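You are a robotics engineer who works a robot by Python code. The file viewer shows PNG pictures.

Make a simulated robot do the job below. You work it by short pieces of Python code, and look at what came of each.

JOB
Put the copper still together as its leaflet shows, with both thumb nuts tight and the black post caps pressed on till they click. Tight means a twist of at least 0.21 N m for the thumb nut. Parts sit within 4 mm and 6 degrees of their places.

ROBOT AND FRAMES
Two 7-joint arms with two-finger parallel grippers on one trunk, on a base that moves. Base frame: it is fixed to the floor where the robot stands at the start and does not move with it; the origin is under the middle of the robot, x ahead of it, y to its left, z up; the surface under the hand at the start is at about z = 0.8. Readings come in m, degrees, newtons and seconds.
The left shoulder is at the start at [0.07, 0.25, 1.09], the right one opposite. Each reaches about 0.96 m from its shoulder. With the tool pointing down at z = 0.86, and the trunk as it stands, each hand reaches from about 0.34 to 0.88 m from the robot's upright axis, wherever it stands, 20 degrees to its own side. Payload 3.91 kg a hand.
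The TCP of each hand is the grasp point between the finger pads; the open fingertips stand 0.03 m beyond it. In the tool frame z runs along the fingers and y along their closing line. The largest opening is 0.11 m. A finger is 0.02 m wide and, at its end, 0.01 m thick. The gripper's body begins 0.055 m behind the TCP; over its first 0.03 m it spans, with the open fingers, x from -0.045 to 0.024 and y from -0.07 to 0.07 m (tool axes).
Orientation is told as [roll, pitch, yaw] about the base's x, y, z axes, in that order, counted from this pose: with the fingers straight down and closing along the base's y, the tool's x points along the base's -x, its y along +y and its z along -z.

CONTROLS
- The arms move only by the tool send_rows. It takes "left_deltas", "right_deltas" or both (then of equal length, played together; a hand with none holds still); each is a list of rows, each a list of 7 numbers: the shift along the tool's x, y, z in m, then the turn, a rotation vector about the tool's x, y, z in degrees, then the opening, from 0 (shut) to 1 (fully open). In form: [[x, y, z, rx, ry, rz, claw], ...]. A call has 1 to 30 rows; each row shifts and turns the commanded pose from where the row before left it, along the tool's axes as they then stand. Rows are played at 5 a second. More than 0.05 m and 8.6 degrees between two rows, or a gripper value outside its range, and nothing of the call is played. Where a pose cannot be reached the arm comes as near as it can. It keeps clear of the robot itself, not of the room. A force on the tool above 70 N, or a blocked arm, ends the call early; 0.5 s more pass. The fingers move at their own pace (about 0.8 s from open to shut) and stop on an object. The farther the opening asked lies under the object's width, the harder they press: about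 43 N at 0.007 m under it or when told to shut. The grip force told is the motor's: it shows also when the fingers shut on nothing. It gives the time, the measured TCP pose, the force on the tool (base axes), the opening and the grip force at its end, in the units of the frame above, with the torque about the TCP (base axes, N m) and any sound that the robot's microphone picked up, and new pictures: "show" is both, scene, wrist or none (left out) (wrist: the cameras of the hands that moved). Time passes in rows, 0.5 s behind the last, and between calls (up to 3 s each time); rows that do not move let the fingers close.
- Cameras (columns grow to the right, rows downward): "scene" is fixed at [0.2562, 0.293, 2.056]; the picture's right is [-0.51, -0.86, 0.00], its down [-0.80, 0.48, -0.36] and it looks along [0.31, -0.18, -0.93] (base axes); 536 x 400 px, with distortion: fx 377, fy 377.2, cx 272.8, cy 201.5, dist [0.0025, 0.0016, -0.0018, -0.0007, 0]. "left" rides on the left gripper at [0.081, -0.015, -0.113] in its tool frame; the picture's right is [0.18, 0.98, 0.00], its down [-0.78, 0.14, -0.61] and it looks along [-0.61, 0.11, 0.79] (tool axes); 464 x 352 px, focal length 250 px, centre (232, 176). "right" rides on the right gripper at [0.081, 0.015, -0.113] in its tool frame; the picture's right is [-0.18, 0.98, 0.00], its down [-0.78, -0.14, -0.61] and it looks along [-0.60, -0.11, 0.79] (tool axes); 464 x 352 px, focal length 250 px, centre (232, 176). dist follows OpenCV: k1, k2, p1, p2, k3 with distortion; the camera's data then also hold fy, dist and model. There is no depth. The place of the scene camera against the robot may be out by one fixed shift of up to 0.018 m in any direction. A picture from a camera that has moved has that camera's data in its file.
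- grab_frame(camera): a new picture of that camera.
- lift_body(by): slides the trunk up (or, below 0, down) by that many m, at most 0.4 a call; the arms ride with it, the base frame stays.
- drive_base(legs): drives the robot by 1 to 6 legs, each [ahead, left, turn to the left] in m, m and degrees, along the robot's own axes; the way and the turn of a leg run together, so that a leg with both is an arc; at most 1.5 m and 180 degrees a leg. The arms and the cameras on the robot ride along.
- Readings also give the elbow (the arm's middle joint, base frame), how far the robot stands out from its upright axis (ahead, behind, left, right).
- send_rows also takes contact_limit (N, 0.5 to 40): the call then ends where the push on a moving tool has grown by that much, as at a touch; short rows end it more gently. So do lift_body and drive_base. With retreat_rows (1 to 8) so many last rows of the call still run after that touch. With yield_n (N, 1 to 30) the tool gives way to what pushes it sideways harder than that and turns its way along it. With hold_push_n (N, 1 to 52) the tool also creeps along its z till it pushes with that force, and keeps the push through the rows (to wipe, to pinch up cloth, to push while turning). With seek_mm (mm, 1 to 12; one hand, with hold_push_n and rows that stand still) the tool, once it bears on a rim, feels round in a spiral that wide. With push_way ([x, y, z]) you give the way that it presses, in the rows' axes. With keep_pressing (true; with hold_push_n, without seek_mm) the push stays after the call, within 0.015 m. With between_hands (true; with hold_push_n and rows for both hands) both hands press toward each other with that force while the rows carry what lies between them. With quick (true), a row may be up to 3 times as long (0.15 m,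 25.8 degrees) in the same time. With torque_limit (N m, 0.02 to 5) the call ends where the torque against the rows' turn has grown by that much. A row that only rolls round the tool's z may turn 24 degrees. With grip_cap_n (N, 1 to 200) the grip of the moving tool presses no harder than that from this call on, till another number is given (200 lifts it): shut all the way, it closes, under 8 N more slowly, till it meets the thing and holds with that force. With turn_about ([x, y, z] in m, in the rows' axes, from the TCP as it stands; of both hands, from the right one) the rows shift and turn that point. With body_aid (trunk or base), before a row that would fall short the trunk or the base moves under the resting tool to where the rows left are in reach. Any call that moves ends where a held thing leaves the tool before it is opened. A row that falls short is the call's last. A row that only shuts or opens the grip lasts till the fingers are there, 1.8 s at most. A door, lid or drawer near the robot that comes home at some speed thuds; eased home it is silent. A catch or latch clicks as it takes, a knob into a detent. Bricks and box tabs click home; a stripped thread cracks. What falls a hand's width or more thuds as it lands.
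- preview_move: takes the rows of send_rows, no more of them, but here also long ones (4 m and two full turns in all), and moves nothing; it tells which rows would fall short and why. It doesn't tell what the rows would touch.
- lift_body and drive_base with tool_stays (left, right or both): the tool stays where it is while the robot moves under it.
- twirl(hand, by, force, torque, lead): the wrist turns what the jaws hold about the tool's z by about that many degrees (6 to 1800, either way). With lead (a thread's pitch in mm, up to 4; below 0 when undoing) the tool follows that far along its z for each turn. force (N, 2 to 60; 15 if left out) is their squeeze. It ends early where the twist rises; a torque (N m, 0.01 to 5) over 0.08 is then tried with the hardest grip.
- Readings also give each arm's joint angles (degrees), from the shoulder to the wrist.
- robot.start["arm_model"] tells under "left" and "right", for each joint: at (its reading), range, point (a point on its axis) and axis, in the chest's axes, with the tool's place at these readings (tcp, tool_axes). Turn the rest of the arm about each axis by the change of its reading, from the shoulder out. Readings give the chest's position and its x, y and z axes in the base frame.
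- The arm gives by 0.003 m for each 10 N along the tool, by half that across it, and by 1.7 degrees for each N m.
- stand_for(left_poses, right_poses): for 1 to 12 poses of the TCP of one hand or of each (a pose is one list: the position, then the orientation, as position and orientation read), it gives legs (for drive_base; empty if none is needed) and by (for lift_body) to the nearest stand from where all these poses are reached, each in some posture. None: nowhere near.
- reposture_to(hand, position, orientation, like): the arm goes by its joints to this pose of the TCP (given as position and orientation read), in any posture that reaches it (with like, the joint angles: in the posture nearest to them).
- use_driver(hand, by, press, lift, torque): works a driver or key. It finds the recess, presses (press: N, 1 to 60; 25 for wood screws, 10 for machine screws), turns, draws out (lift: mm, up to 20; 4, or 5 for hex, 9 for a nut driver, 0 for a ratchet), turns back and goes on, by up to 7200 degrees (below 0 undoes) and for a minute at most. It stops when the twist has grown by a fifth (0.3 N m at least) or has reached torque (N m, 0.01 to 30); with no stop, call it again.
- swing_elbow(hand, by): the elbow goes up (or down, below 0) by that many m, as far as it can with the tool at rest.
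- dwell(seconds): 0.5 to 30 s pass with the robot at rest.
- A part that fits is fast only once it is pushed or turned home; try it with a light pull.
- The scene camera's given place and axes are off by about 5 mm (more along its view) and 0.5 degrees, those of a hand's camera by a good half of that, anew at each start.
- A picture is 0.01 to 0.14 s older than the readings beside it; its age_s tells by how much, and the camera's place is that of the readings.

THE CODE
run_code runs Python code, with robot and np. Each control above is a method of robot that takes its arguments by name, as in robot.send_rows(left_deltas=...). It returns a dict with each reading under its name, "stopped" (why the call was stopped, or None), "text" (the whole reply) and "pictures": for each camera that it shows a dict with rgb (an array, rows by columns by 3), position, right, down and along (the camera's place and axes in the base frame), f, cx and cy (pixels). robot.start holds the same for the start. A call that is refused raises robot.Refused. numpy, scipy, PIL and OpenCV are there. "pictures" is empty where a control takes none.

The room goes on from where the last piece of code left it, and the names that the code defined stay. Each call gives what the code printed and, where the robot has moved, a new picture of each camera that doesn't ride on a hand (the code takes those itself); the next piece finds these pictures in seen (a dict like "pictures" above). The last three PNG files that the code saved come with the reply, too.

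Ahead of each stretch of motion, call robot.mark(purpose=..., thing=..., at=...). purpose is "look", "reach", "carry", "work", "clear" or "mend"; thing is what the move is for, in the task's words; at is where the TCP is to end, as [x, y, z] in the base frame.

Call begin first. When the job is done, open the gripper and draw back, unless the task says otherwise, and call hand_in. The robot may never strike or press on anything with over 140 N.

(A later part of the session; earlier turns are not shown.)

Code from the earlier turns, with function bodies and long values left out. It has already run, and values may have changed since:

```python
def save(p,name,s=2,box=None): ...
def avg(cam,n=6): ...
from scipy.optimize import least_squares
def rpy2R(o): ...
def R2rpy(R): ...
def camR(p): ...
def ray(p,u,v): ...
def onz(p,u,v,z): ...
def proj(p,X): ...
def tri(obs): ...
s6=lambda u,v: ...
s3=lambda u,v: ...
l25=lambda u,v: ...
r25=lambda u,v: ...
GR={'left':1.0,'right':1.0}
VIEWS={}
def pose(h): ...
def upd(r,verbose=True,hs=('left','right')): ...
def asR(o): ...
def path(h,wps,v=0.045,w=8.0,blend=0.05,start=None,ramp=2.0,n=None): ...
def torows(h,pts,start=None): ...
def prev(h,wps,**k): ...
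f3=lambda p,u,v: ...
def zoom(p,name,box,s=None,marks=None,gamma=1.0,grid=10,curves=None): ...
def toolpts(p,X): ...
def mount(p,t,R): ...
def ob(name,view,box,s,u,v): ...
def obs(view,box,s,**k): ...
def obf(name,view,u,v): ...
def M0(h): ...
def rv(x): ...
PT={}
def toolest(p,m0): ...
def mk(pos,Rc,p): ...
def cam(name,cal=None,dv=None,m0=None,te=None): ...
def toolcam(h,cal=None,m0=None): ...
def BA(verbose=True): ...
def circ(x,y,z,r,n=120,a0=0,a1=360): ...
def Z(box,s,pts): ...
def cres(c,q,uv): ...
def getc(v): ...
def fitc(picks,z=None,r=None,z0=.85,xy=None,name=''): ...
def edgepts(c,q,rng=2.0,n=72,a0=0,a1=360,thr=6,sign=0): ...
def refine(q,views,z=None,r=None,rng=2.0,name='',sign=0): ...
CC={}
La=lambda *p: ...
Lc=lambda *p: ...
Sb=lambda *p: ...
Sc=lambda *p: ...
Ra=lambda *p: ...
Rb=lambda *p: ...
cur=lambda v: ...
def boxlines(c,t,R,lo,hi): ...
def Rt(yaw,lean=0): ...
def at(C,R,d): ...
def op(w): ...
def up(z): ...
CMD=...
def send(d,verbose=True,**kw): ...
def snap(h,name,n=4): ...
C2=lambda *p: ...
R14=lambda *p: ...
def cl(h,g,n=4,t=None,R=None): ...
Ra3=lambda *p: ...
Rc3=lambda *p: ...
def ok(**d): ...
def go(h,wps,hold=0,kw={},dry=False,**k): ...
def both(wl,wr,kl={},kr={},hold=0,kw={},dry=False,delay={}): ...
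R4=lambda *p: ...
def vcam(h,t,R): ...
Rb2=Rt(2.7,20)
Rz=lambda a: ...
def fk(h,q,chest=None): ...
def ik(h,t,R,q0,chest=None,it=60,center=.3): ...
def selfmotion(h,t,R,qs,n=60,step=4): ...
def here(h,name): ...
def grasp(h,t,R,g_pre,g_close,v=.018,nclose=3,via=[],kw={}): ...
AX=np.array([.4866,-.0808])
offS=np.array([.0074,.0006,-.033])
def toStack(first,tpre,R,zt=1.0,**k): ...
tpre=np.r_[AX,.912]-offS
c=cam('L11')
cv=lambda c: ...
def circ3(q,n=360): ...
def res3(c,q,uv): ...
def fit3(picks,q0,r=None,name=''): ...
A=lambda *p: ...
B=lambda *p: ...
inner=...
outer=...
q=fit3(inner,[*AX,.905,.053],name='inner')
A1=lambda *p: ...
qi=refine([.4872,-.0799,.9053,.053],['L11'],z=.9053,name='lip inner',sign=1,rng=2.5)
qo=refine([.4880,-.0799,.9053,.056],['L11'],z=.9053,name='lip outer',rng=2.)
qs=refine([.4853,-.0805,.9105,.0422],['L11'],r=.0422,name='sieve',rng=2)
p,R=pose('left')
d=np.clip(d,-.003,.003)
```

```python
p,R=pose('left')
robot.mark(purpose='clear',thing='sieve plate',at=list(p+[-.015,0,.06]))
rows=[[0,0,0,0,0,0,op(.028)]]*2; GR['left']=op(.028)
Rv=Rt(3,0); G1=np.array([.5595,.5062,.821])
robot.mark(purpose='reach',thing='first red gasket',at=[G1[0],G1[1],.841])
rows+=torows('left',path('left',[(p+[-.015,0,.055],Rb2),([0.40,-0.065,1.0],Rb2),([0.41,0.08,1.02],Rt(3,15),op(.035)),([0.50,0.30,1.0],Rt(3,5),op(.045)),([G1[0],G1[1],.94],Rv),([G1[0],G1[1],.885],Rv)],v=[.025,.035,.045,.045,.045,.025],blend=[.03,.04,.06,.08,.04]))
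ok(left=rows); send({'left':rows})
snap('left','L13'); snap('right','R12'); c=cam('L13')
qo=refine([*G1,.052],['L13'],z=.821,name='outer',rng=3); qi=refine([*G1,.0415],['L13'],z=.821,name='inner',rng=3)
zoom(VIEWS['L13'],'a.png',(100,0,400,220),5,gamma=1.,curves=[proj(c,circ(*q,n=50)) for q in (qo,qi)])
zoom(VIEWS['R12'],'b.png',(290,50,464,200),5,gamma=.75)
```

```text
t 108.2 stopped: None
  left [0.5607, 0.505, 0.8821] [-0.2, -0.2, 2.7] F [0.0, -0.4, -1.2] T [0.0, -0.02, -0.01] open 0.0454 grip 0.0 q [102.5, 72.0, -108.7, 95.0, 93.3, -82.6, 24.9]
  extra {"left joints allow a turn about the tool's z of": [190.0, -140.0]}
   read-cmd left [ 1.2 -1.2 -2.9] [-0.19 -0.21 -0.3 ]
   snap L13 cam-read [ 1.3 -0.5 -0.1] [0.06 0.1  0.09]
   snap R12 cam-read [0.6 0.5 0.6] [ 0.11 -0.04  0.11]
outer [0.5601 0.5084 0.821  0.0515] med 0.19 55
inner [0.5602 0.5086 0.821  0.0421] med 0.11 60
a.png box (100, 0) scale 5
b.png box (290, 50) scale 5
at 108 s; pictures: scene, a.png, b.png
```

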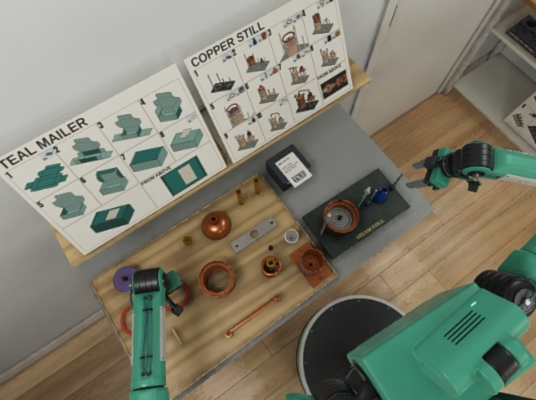

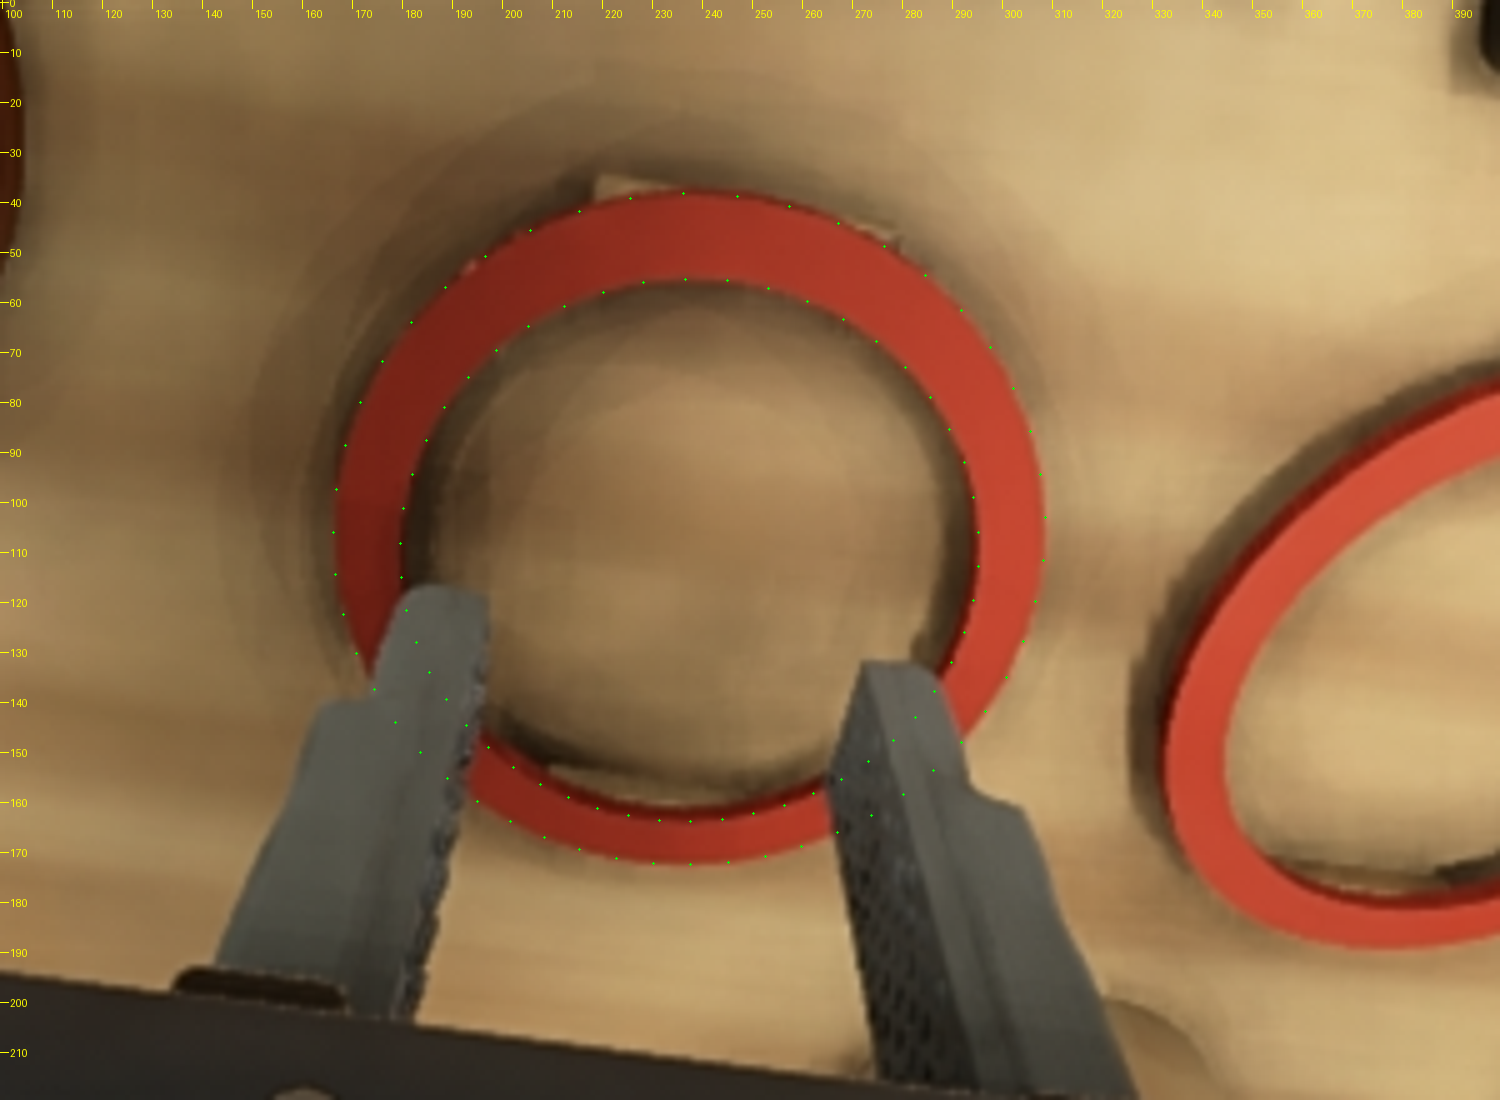

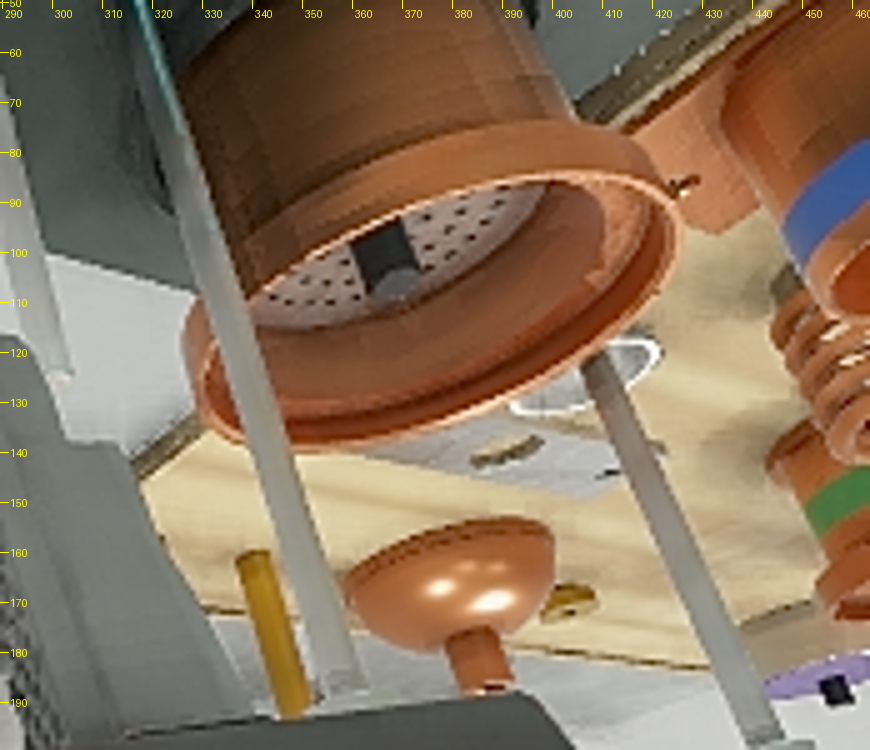

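```python
t=np.array([.5601,.5082,.8405])-here('left','L13')
robot.mark(purpose='reach',thing='first red gasket',at=list(t))
grasp('left',t,Rv,op(.054),op(.068),v=.015,nclose=3)
snap('left','L14'); c=cam('L14')
qo=refine([.5601,.5082,.821,.0515],['L14'],r=.0515,name='outer',rng=3); print(qo[:3]-c['tcp'])
zoom(VIEWS['L14'],'a.png',(100,20,400,230),5,gamma=1.,curves=[proj(c,circ(*qo,n=50))])
```

```text
t 110.3 stopped: None
  left [0.5598, 0.5086, 0.8405] [-0.3, 0.2, 3.0] F [0.4, -0.2, -0.4] T [-0.01, 0.0, 0.01] open 0.0642 grip 0.0 q [101.1, 71.2, -113.0, 93.7, 93.1, -77.3, 24.4]
  extra {'left_mean force': [0.16, -0.05, -0.11], 'right_mean force': [0.08, -0.04, 0.02], "left joints allow a turn about the tool's z of": [190.0, -140.0]}
   read-cmd left [ 1.7 -1.1 -3. ] [-0.5  -0.03 -0.3 ]
   snap L14 cam-read [ 2.1 -0.1 -1.8] [0.02 0.01 0.07]
outer [0.5595 0.5089 0.8212 0.0515] med 0.33 55
[-0.0014  0.0003 -0.0184]
a.png box (100, 20) scale 5
at 110 s; pictures: scene, a.png
```

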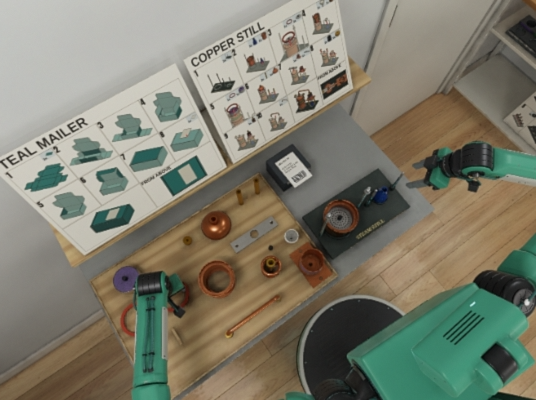

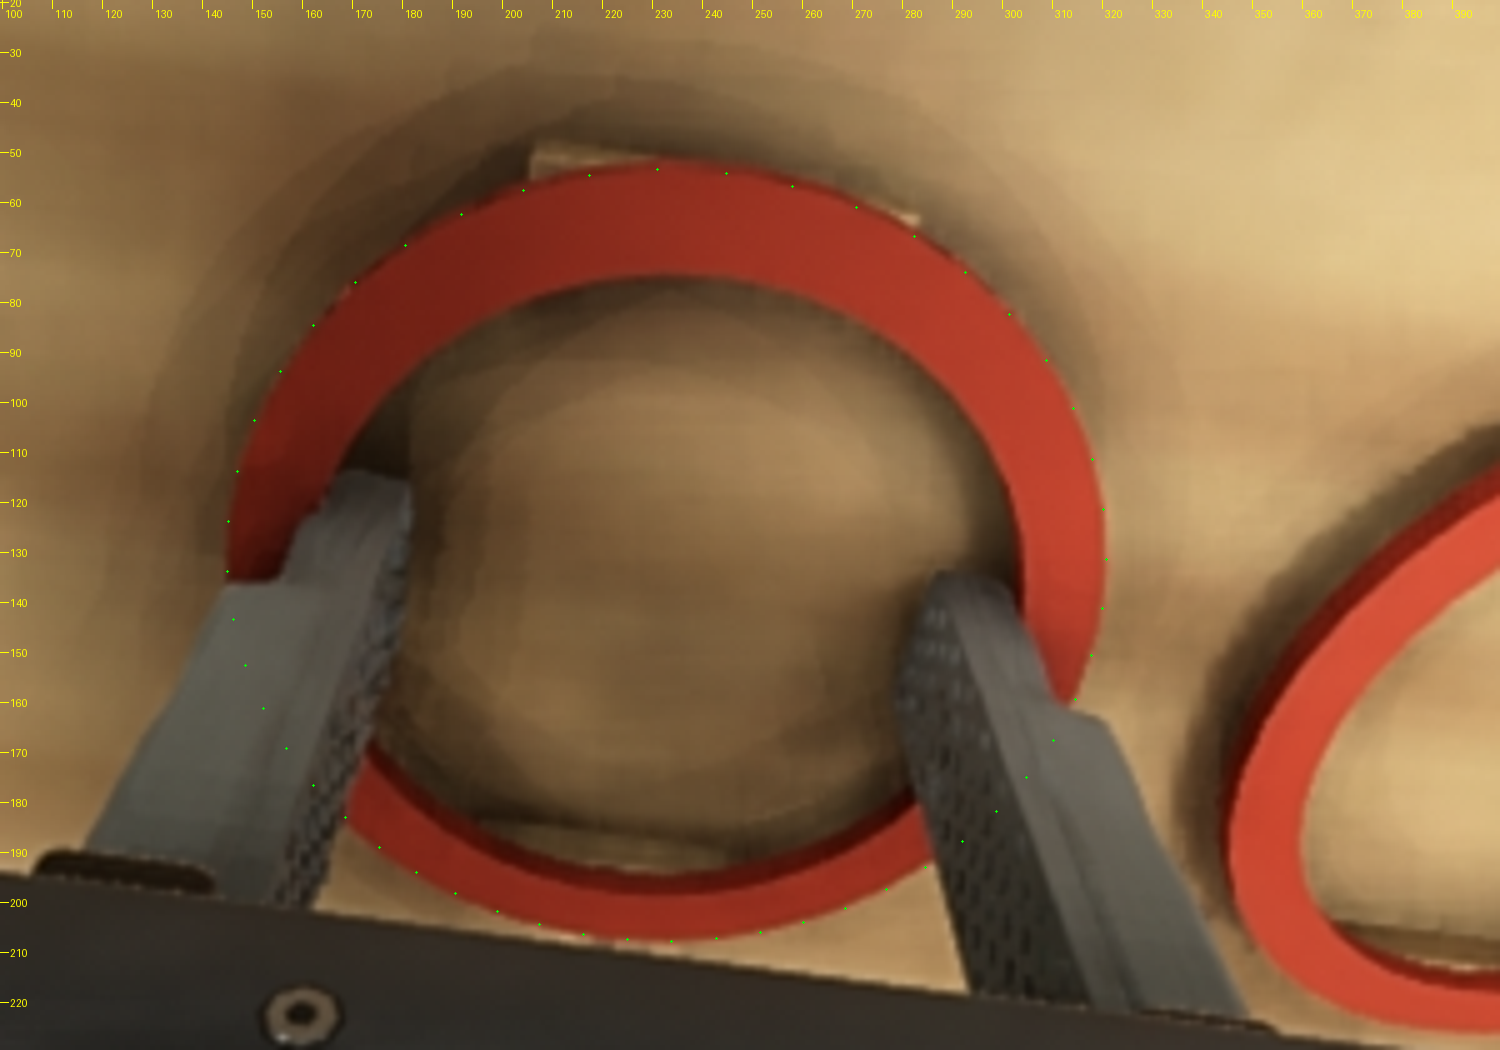

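```python
import itertools
def boxpts(lo,hi,s=.006):
    ax=[np.linspace(a,b,max(2,int(np.ceil((b-a)/s))+1)) for a,b in zip(lo,hi)]
    G=np.array(list(itertools.product(*ax))); return G[np.any((G==np.array(lo))|(G==np.array(hi)),1)]
def handpts(h,w):
    sy=.015 if h=='right' else -.015
    P={'body':boxpts((-.024,-.058,-.125),(.024,.058,-.055)),'box':boxpts((-.045,-.03,-.10),(-.02,.03,-.055)),
       'cam':np.r_[boxpts((.064,sy-.02,-.14),(.104,sy+.02,-.096)),boxpts((.03,-.016,-.15),(.07,.016,-.12))],
       'wrist':np.concatenate([circ(0,0,z,.042 if z>-.15 else .06,24) for z in np.arange(-.23,-.119,.01)])}
    f=np.r_[boxpts((-.011,w/2,-.055),(.011,w/2+.016,.002),.004),boxpts((-.01,w/2,0),(.01,w/2+.0095,.03),.003)]
    P['fing']=np.r_[f,f*[1,-1,1]]; return P
CYL={}
for k in ('rodL','rodR'): CYL[k]=(*PT[k][:2],.004,.81,1.046); CYL[k+'c']=(*PT[k][:2],.011,1.012,1.02)
for k in ('post1','post2'): CYL[k]=(*PT[k][:2],.0035,.81,.951)
CYL.update(boiler=(.487,-.08,.056,.81,.9055),flask=(.496,-.2655,.012,.81,.886),column=(.521,.36,.057,.8,.889),coil=(.472,.193,.032,.8,.895),coiltop=(.472,.193,.014,.8,.921),cond=(.418,.073,.038,.8,.884),
  dome=(.698,.279,.052,.8,.84),dometop=(.698,.279,.012,.8,.883),sl1=(.733,.095,.007,.8,.915),sl2=(.728,.165,.007,.8,.915),basket=(.676,.613,.042,.8,.845),funnel=(.524,.0825,.024,.8,.854),label=(.70,-.05,.07,.8,.89),pipeA=(.375,.24,.012,.8,.87),pipeB=(.36,.33,.012,.8,.87),pipeC=(.35,.42,.012,.8,.87))
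def clear(h,pts,skip=(),top=4,held=None):
    out={}; cache={}
    for i in range(len(pts)):
        for s in ((.5,1) if i else (1,)):
            p,R,g=pts[i]
            if s<1: p=(p+pts[i-1][0])/2
            w=round(min(g,1)*.11,2)
            if w not in cache:
                cache[w]=handpts(h,w)
                if held is not None: cache[w]['held']=held
            for nm,P in cache[w].items():
                X=p+P@R.T
                for k,(x,y,r,z0,z1) in CYL.items():
                    if k in skip or np.hypot(p[0]-x,p[1]-y)>.33: continue
                    a=np.hypot(X[:,0]-x,X[:,1]-y)-r; b=np.maximum(z0-X[:,2],X[:,2]-z1)
                    d=(np.hypot(np.maximum(a,0),np.maximum(b,0))+np.minimum(np.maximum(a,b),0)).min()
                    if d<out.get(k,(9,))[0]: out[k]=(d,nm,i)
                a=(.728-.086*X[:,1])-X[:,0]; b=1.12-X[:,2]; d=(np.hypot(np.maximum(a,0),np.maximum(b,0))+np.minimum(np.maximum(a,b),0)).min()
                if d<out.get('shelf',(9,))[0]: out['shelf']=(d,nm,i)
    o=sorted(out.items(),key=lambda kv:kv[1][0])[:top]; print('clearance',h,[(k,round(v[0]*1e3),v[1],v[2]) for k,v in o]); return o[0][1][0]
def run(h,wps,pre=[],post=0,skip=(),held=None,minc=.004,kw={},dry=False,**k):
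    pts=path(h,wps,**k); c=clear(h,pts,skip,held=held)
    rows=pre+torows(h,pts); rows+=[[0,0,0,0,0,0,rows[-1][6]]]*post
    ok(**{h:rows})
    if c<minc: raise RuntimeError('clearance')
    if dry: print('ok',len(rows)); return
    return send({h:rows},**kw)
AX=np.array([.4875,-.0802]); Rg=Rt(-52,0); p,R=pose('left')
tpre=np.r_[AX,.9055+.008+.03]
robot.mark(purpose='carry',thing='first red gasket onto the boiler seat',at=[*AX,.917])
wps=[(p+[0,0,.12],Rv),([.46,.27,1.0],Rt(-25,0)),([.385,.04,.99],Rg),([.39,-.08,.975],Rg),(tpre+[0,0,.018],Rg),(tpre,Rg)]
run('left',wps,v=[.03,.045,.045,.04,.025,.012],blend=[.06,.08,.06,.035,.012],held=circ(0,0,.02,.052,40))
snap('left','L15');snap('right','R13'); c=cam('L15')
qg=refine([*(c['tcp']+c['R']@[.001,0,.0187]),.0515],['L15'],r=.0515,name='gasket',rng=2.5); print(qg[:3]-c['tcp'])
cv=lambda c:[proj(c,circ(*qg,n=50)),proj(c,circ(*AX,.9053,.056,n=60))]
zoom(VIEWS['L15'],'a.png',(100,10,400,230),5,gamma=.75,curves=cv(c),marks=proj(c,[PT[k] for k in ('rodRb','rodLb','post1','foot1')]))
zoom(VIEWS['R13'],'b.png',(290,50,464,200),7,gamma=.75,curves=cv(cam('R13')))
```

```text
clearance left [('rodLc', 7, 'body', 20), ('rodRc', 8, 'box', 22), ('boiler', 8, 'fing', 24), ('rodL', 14, 'body', 20)]
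t 116.3 stopped: None
  left [0.4899, -0.0813, 0.9426] [0.4, 0.2, -51.6] F [-0.3, 0.0, -0.5] T [-0.02, 0.01, 0.02] open 0.0643 grip 0.0 q [105.5, 7.6, -100.4, 98.7, 103.9, -80.1, 36.7]
  extra {"left joints allow a turn about the tool's z of": [210.0, -170.0]}
   read-cmd left [ 0.9 -0.9  1.2] [-0.1  -0.22  0.1 ]
   snap L15 cam-read [ 0.2 -0.3 -1.1] [-0.02  0.06 -0.03]
   snap R13 cam-read [1.4 0.1 0.2] [-0.03 -0.13 -0.12]
gasket [ 0.4885 -0.0798  0.9248  0.0515] med 0.21 50
[-0.0015  0.0017 -0.0172]
a.png box (100, 10) scale 5
b.png box (290, 50) scale 7
at 116 s; pictures: scene, a.png, b.png
```

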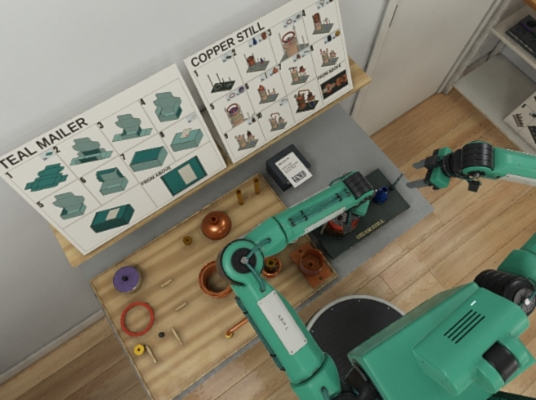

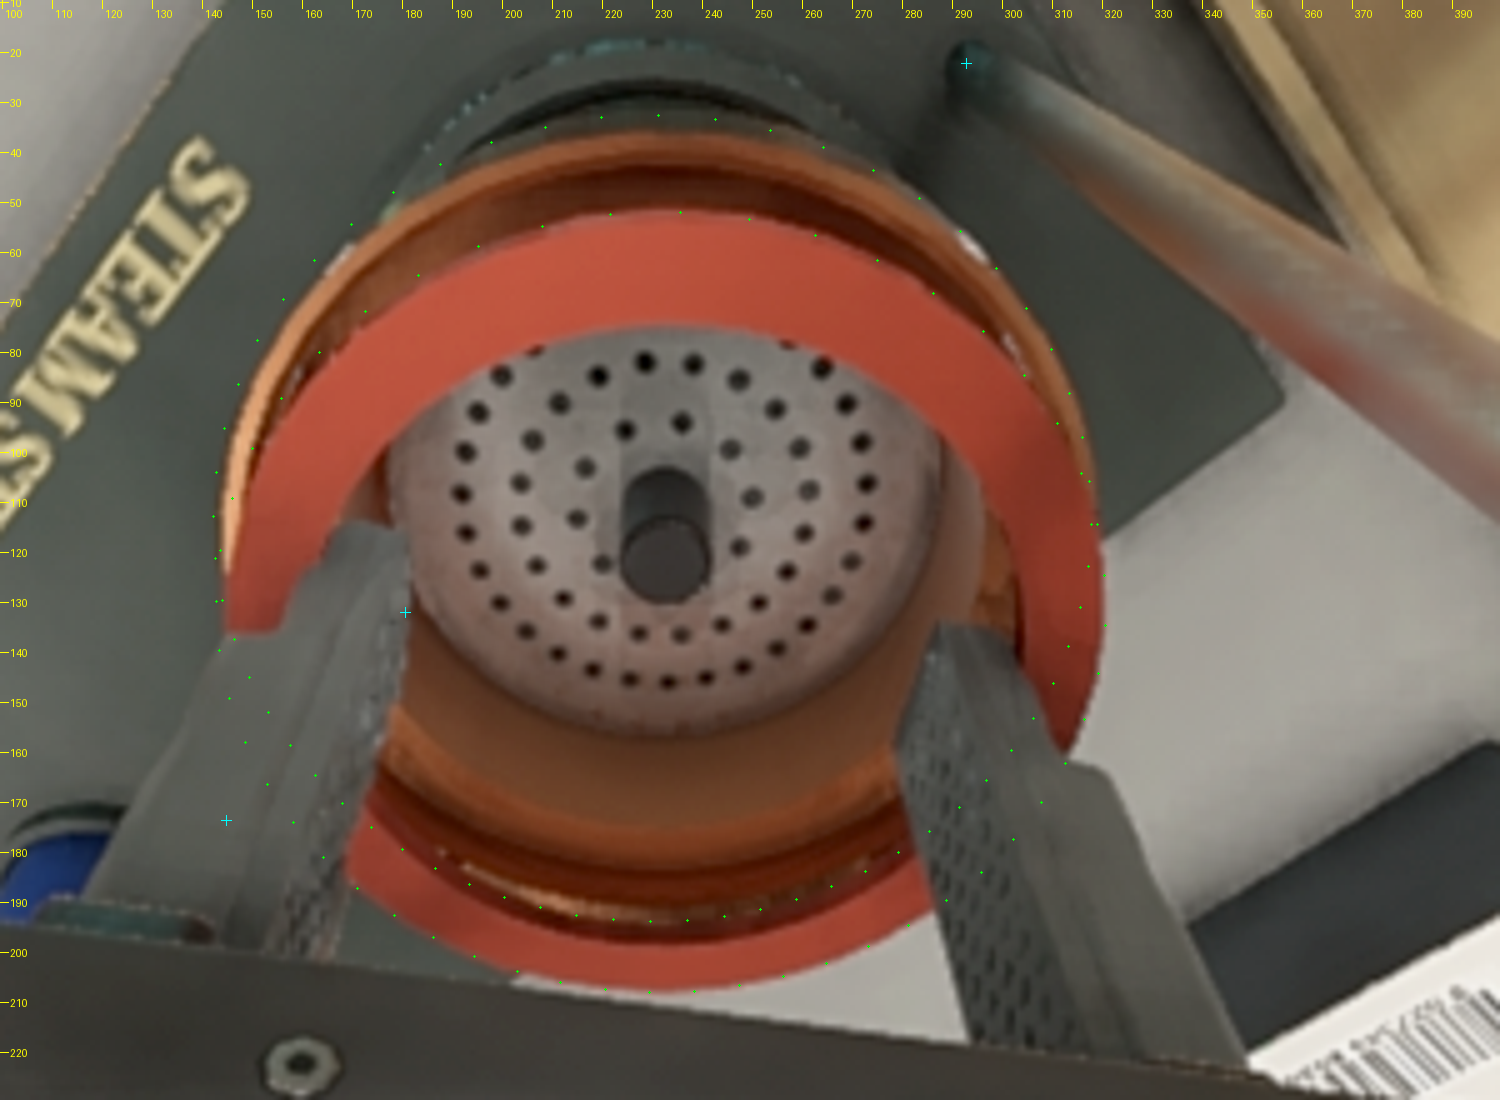

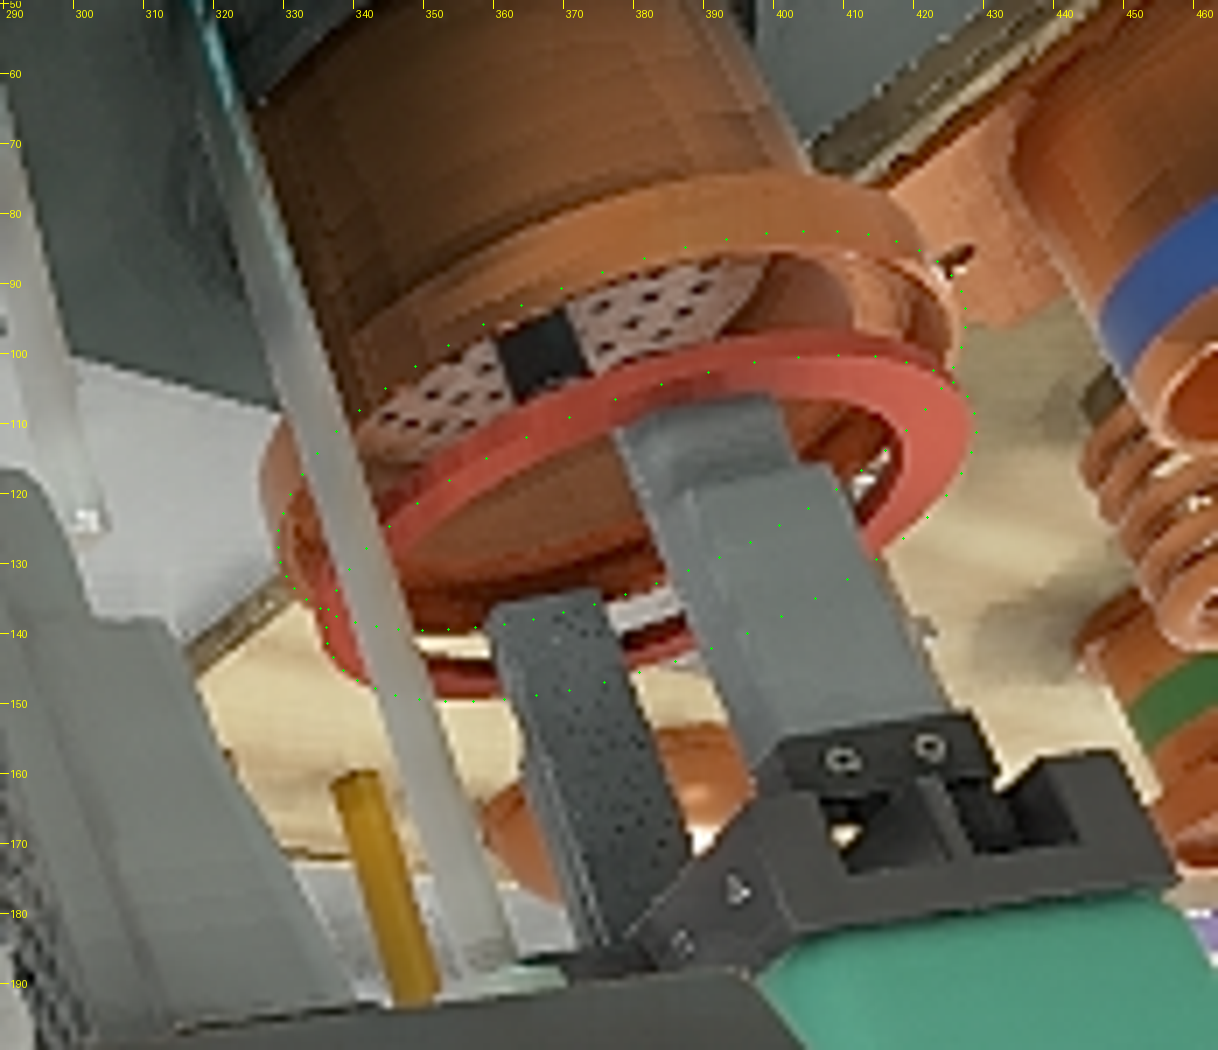

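```python
A=lambda *p:Z((100,10),5,p); B=lambda *p:Z((290,50),7,p)
lo={'L15':A((222,530),(250,385),(340,255),(480,168),(660,131),(830,158),(960,228),(1050,335),(1090,470),(660,923),(500,890),(820,890))}
q=fitc({**lo,**outer},name='lip outer'); q=refine(q,['L15','L11'],name='lip outer',rng=1.2)
zl=q[2]
a=refine(q,['L15'],z=zl,name='L15 outer',rng=1.2)
b=refine([*q[:3],.0525],['L15'],z=zl,name='L15 inner',rng=2,sign=1)
gi=refine([*qg[:3],.042],['L15'],r=.042,name='gasket inner'); go_=refine([*gi[:3],.051],['L15'],z=gi[2],name='gasket outer')
g2=refine([*gi[:3],.042],['L15','R13'],name='gasket inner 2 views'); 
print(c['tcp'])
```

```text
lip outer [ 0.4886 -0.0799  0.9049  0.0559] rms 0.72
lip outer [ 0.4883 -0.0798  0.9054  0.056 ] med 0.28 90
L15 outer [ 0.4886 -0.0798  0.9054  0.0557] med 0.37 33
L15 inner [ 0.4878 -0.0805  0.9054  0.0526] med 0.24 38
gasket inner [ 0.4895 -0.0798  0.9243  0.042 ] med 0.18 59
gasket outer [ 0.4892 -0.0799  0.9243  0.0514] med 0.27 44
gasket inner 2 views [ 0.4896 -0.08    0.9241  0.0421] med 0.2 110
[ 0.49   -0.0815  0.942 ]
at 116 s; pictures: none, as the robot has not moved
```

```python
def lower(h,d,depth,lim=3,v=.004,first=.005):
    p,R=pose(h); CMD[h]=(p,R); d=np.r_[d[:2],0]
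    r=go(h,[(p+d+[0,0,-first],R),(p+d+[0,0,-depth],R)],v=v,ramp=1,blend=0,kw=dict(contact_limit=lim)); print('moved',((pose(h)[0]-p)*1e3).round(1)); return r
lower('left',[-.0011,-.0002],.031)
snap('left','L16');snap('right','R14'); c=cam('L16')
g2=refine([*(c['tcp']+c['R']@[.001,0,.018]),.042],['L16','R14'],name='gasket inner 2 views')
zoom(VIEWS['L16'],'a.png',(100,10,400,230),5,gamma=.75)
zoom(VIEWS['R14'],'b.png',(290,50,464,200),7,gamma=.75)
```

```text
t 118.0 stopped: stopped in row 6 (left hand): the force on the tool changed by as much as was asked; the commanded pose now lies on the row's line, as far along as the tool got
  left [0.4882, -0.081, 0.9268] [0.4, 0.2, -51.6] F [0.3, 0.0, -0.2] T [0.0, 0.01, 0.03] open 0.0643 grip 0.0 q [104.4, 7.4, -101.1, 99.1, 102.5, -79.3, 37.4]
  extra {"left joints allow a turn about the tool's z of": [210.0, -160.0], 'stopped in row 6 (left hand)': "the force on the tool changed by as much as was asked; the commanded pose now lies on the row's line, as far along as the tool got"}
   read-cmd left [-0.6  0.5 15.2] [0. 0. 0.]
moved [ -1.7   0.3 -15.8]
   snap L16 cam-read [-0.6 -1.1  0.2] [0.03 0.06 0.02]
   snap R14 cam-read [1.3 0.1 0.2] [-0.02 -0.12 -0.12]
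gasket inner 2 views [ 0.4873 -0.0799  0.9095  0.0419] med 0.18 109
a.png box (100, 10) scale 5
b.png box (290, 50) scale 7
at 118 s; pictures: scene, a.png, b.png
```

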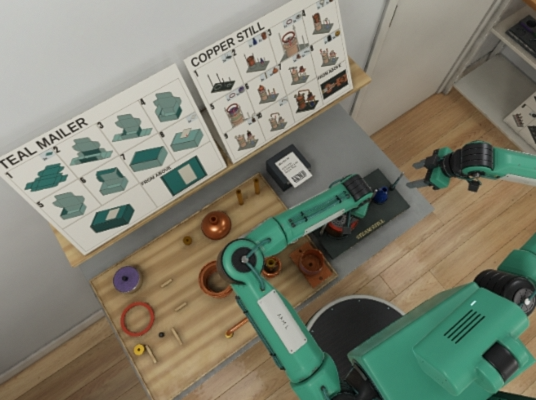

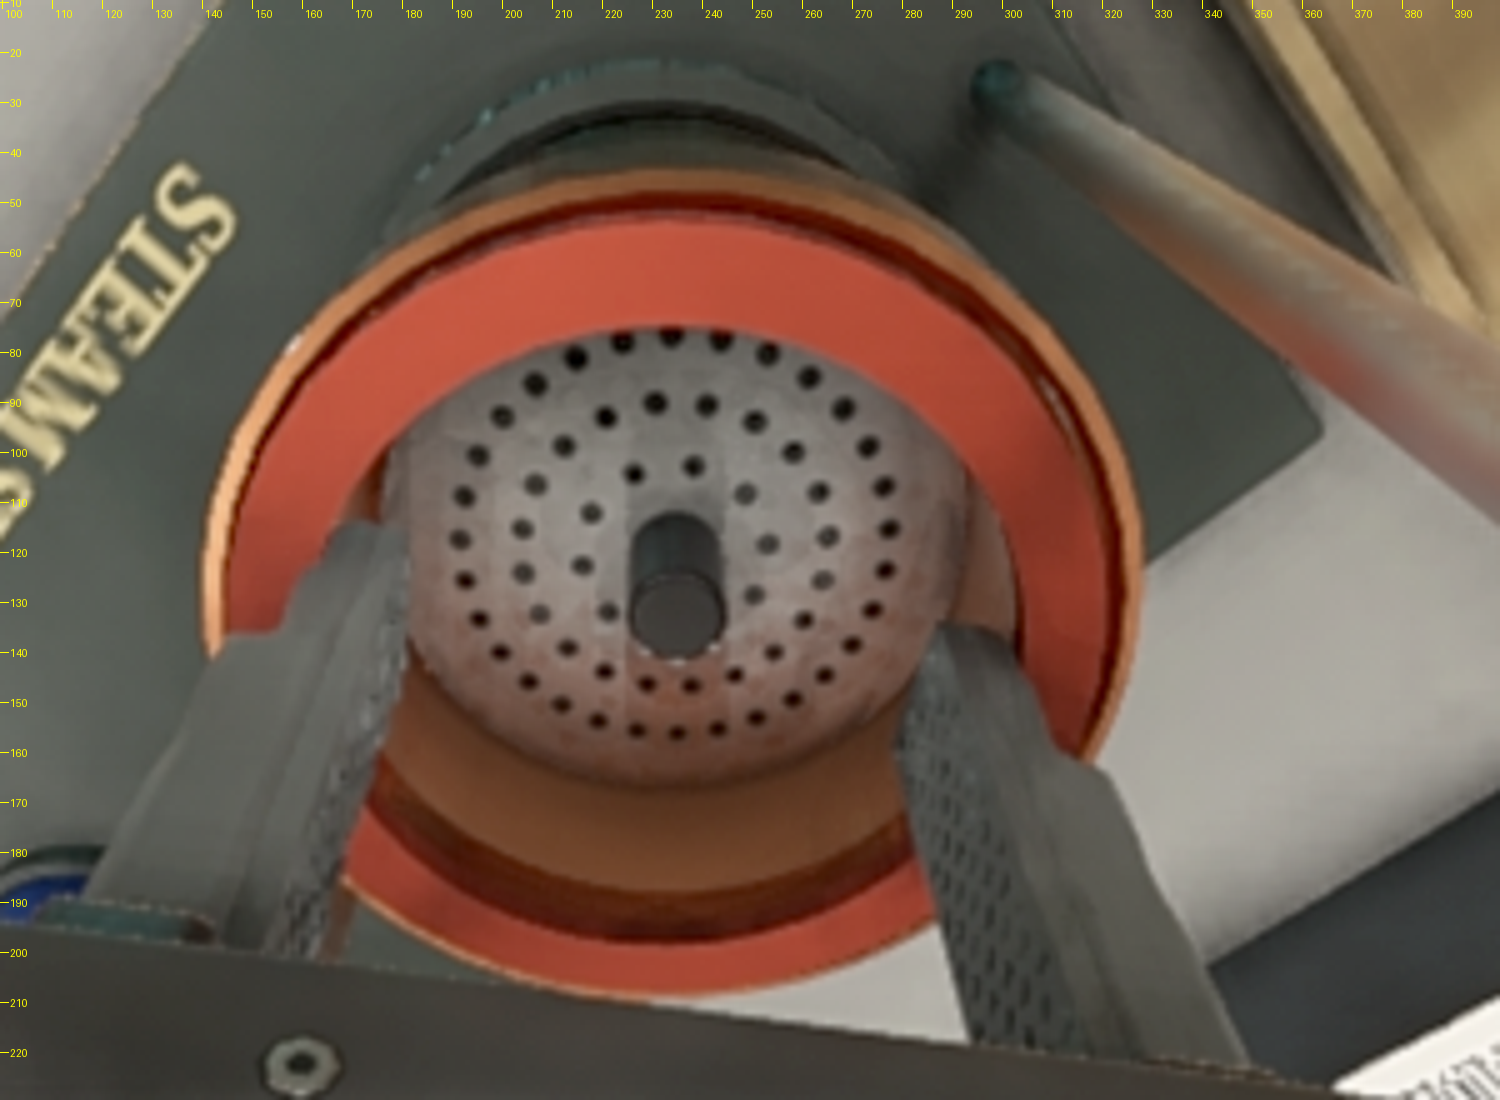

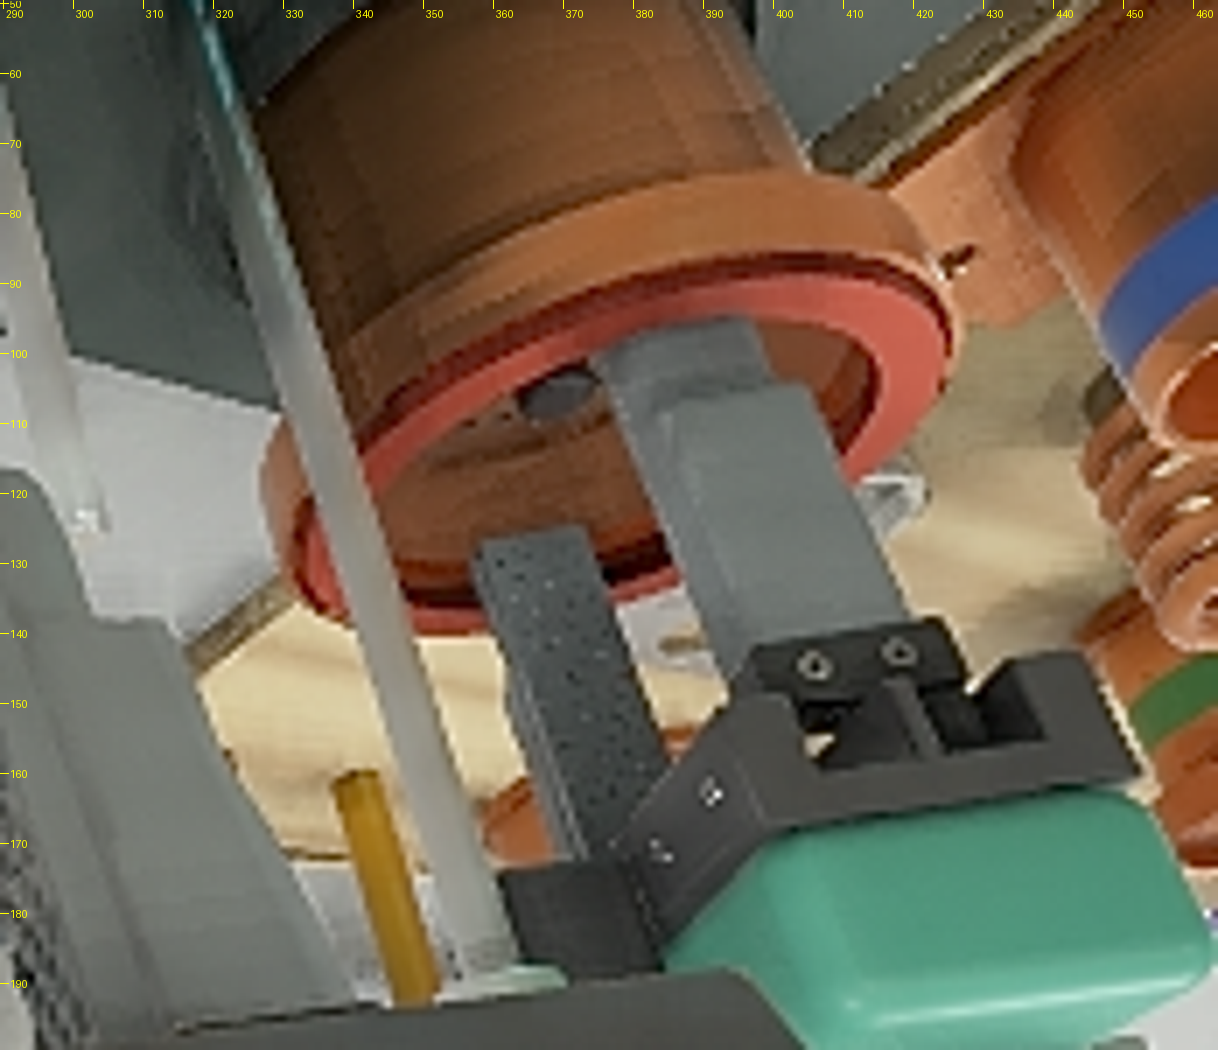

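```python
a=refine([.4876,-.0801,.9055,.056],['L16'],z=.9055,name='lip outer',rng=1.5)
b=refine([.4876,-.0801,.9055,.053],[('L16',30,220)],z=.9055,name='lip inner',rng=1.5,sign=1)
g=refine([*g2[:3],.042],['L16'],z=g2[2],name='gasket inner')
d=a[:2]-g[:2]; print(d*1e3)
p,R=pose('left'); CMD['left']=(p,R)
dl=R.T@np.r_[np.clip(d,-.0015,.0015),0]
rows=[[*map(float,dl),0,0,0,GR['left']]]
send({'left':rows},verbose=False)
r=send({'left':[[0,0,0,0,0,0,GR['left']]]*5},hold_push_n=5,seek_mm=2.5)
print('moved',(pose('left')[0]-p)*1e3)
snap('left','L17');snap('right','R15'); c=cam('L17')
g2=refine([*(c['tcp']+c['R']@[.001,0,.018]),.042],['L17','R15'],name='gasket inner 2 views')
zoom(VIEWS['L17'],'a.png',(100,10,400,230),4,gamma=.75)
zoom(VIEWS['R15'],'b.png',(290,50,464,200),6,gamma=.75)
```

```text
lip outer [ 0.4884 -0.0798  0.9055  0.0558] med 0.31 58
lip inner [ 0.4887 -0.0798  0.9055  0.0541] med 0.15 55
gasket inner [ 0.4872 -0.0799  0.9095  0.0419] med 0.17 59
[1.1812 0.0993]
t 136.5 stopped: None
  left [0.4858, -0.0792, 0.9188] [0.5, 0.0, -50.3] F [0.4, -5.5, 5.2] T [-0.05, 0.0, 0.03] open 0.0642 grip 0.1 q [101.6, 8.2, -99.5, 100.0, 99.6, -80.5, 39.7]
  extra {'left_mean force': [-0.36, -0.02, 4.68], 'right_mean force': [-0.06, 0.0, 0.03], "left joints allow a turn about the tool's z of": [210.0, -160.0], 'the left tool went since the first touch': [-0.0024, 0.0019, -0.0001]}
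   read-cmd left [-3.6  1.7 -8. ] [-0.09 -0.2   1.3 ]
moved [-2.4  1.8 -8. ]
   snap L17 cam-read [ 0.1 -0.3 -0.5] [-0.07  0.08  0.07]
   snap R15 cam-read [-0.1  0.8 -0.8] [-0.01 -0.06 -0.01]
gasket inner 2 views [ 0.4857 -0.0782  0.9004  0.0422] med 0.16 108
a.png box (100, 10) scale 4
b.png box (290, 50) scale 6
at 136 s; pictures: scene, a.png, b.png
```

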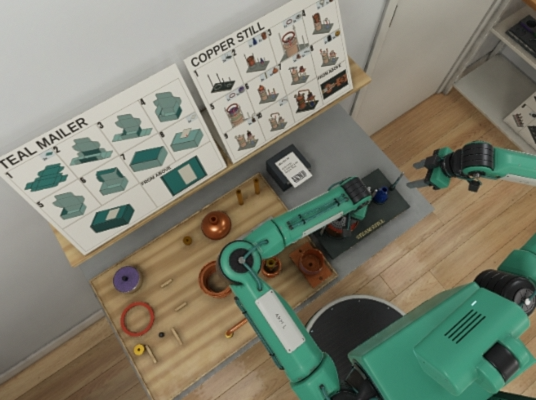

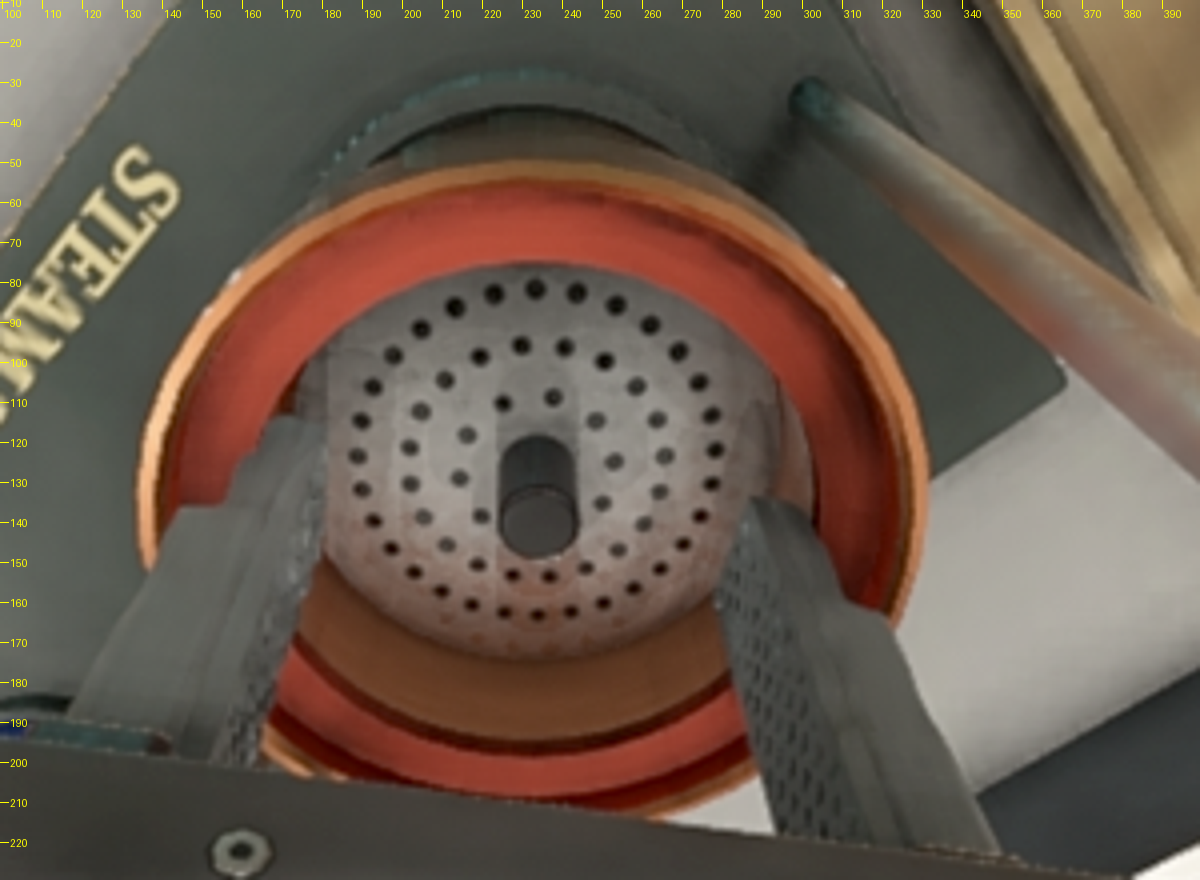

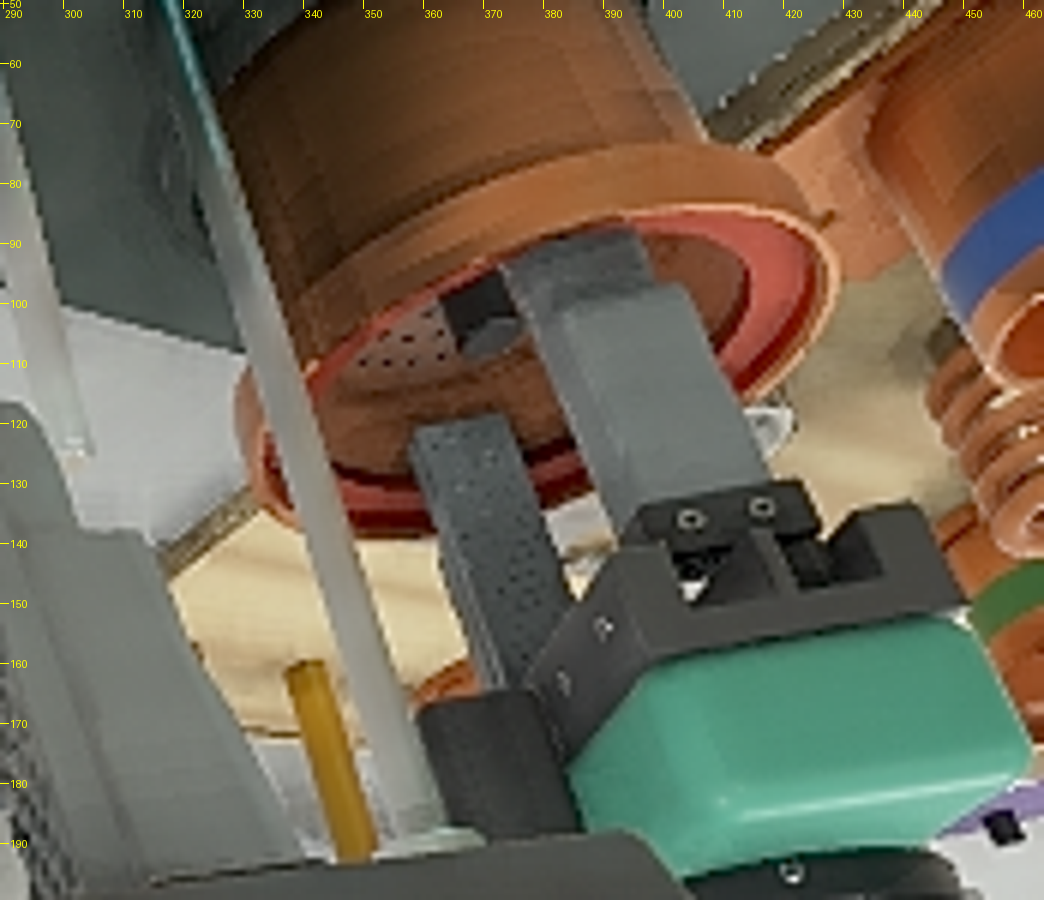

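```python
p,R=pose('left'); CMD['left']=(p,R)
robot.mark(purpose='mend',thing='boiler back to the middle of its ring',at=list(p+[.0016,-.003,.001]))
go('left',[(p+[.0016,-.003,.001],R)],v=.0012,ramp=1,hold=2)
snap('left','L18');snap('right','R16'); c=cam('L18')
g2=refine([*(c['tcp']+c['R']@[.001,0,.018]),.042],['L18','R16'],name='gasket inner 2 views')
a=refine([*g2[:2],.9055,.056],['L18'],z=.9055,name='lip outer',rng=2)
r_=refine([.4871,-.0805,.8245,.0498],[('L18',95,160)],z=.8245,r=.0498,name='ring',rng=2,sign=1)
zoom(VIEWS['L18'],'a.png',(100,10,400,230),5,gamma=.75,marks=proj(c,[PT[k] for k in ('rodLb','baseFL')]))
zoom(VIEWS['R16'],'b.png',(290,20,464,170),6,gamma=.75)
```

```text
t 137.7 stopped: None
  left [0.4874, -0.0816, 0.9194] [0.5, 0.1, -49.7] F [-1.0, 1.1, -0.1] T [0.03, 0.03, 0.02] open 0.0643 grip 0.0 q [101.5, 7.8, -99.5, 99.3, 99.7, -80.7, 40.0]
  extra {'left_mean force': [-0.64, 0.66, 0.49], 'right_mean force': [0.14, 0.58, -0.13], "left joints allow a turn about the tool's z of": [210.0, -160.0]}
   read-cmd left [ 0.   0.6 -0.4] [0.08 0.06 0.6 ]
   snap L18 cam-read [ 0.5  0.8 -1. ] [-0.11  0.06  0.06]
   snap R16 cam-read [-0.1  0.7 -0.8] [-0.03 -0.04 -0.  ]
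gasket inner 2 views [ 0.4875 -0.0801  0.9004  0.0423] med 0.17 104
lip outer [ 0.4871 -0.0799  0.9055  0.0563] med 0.21 50
ring [ 0.4872 -0.0809  0.8245  0.0498] med 0.15 55
a.png box (100, 10) scale 5
b.png box (290, 20) scale 6
at 138 s; pictures: scene, a.png, b.png
```

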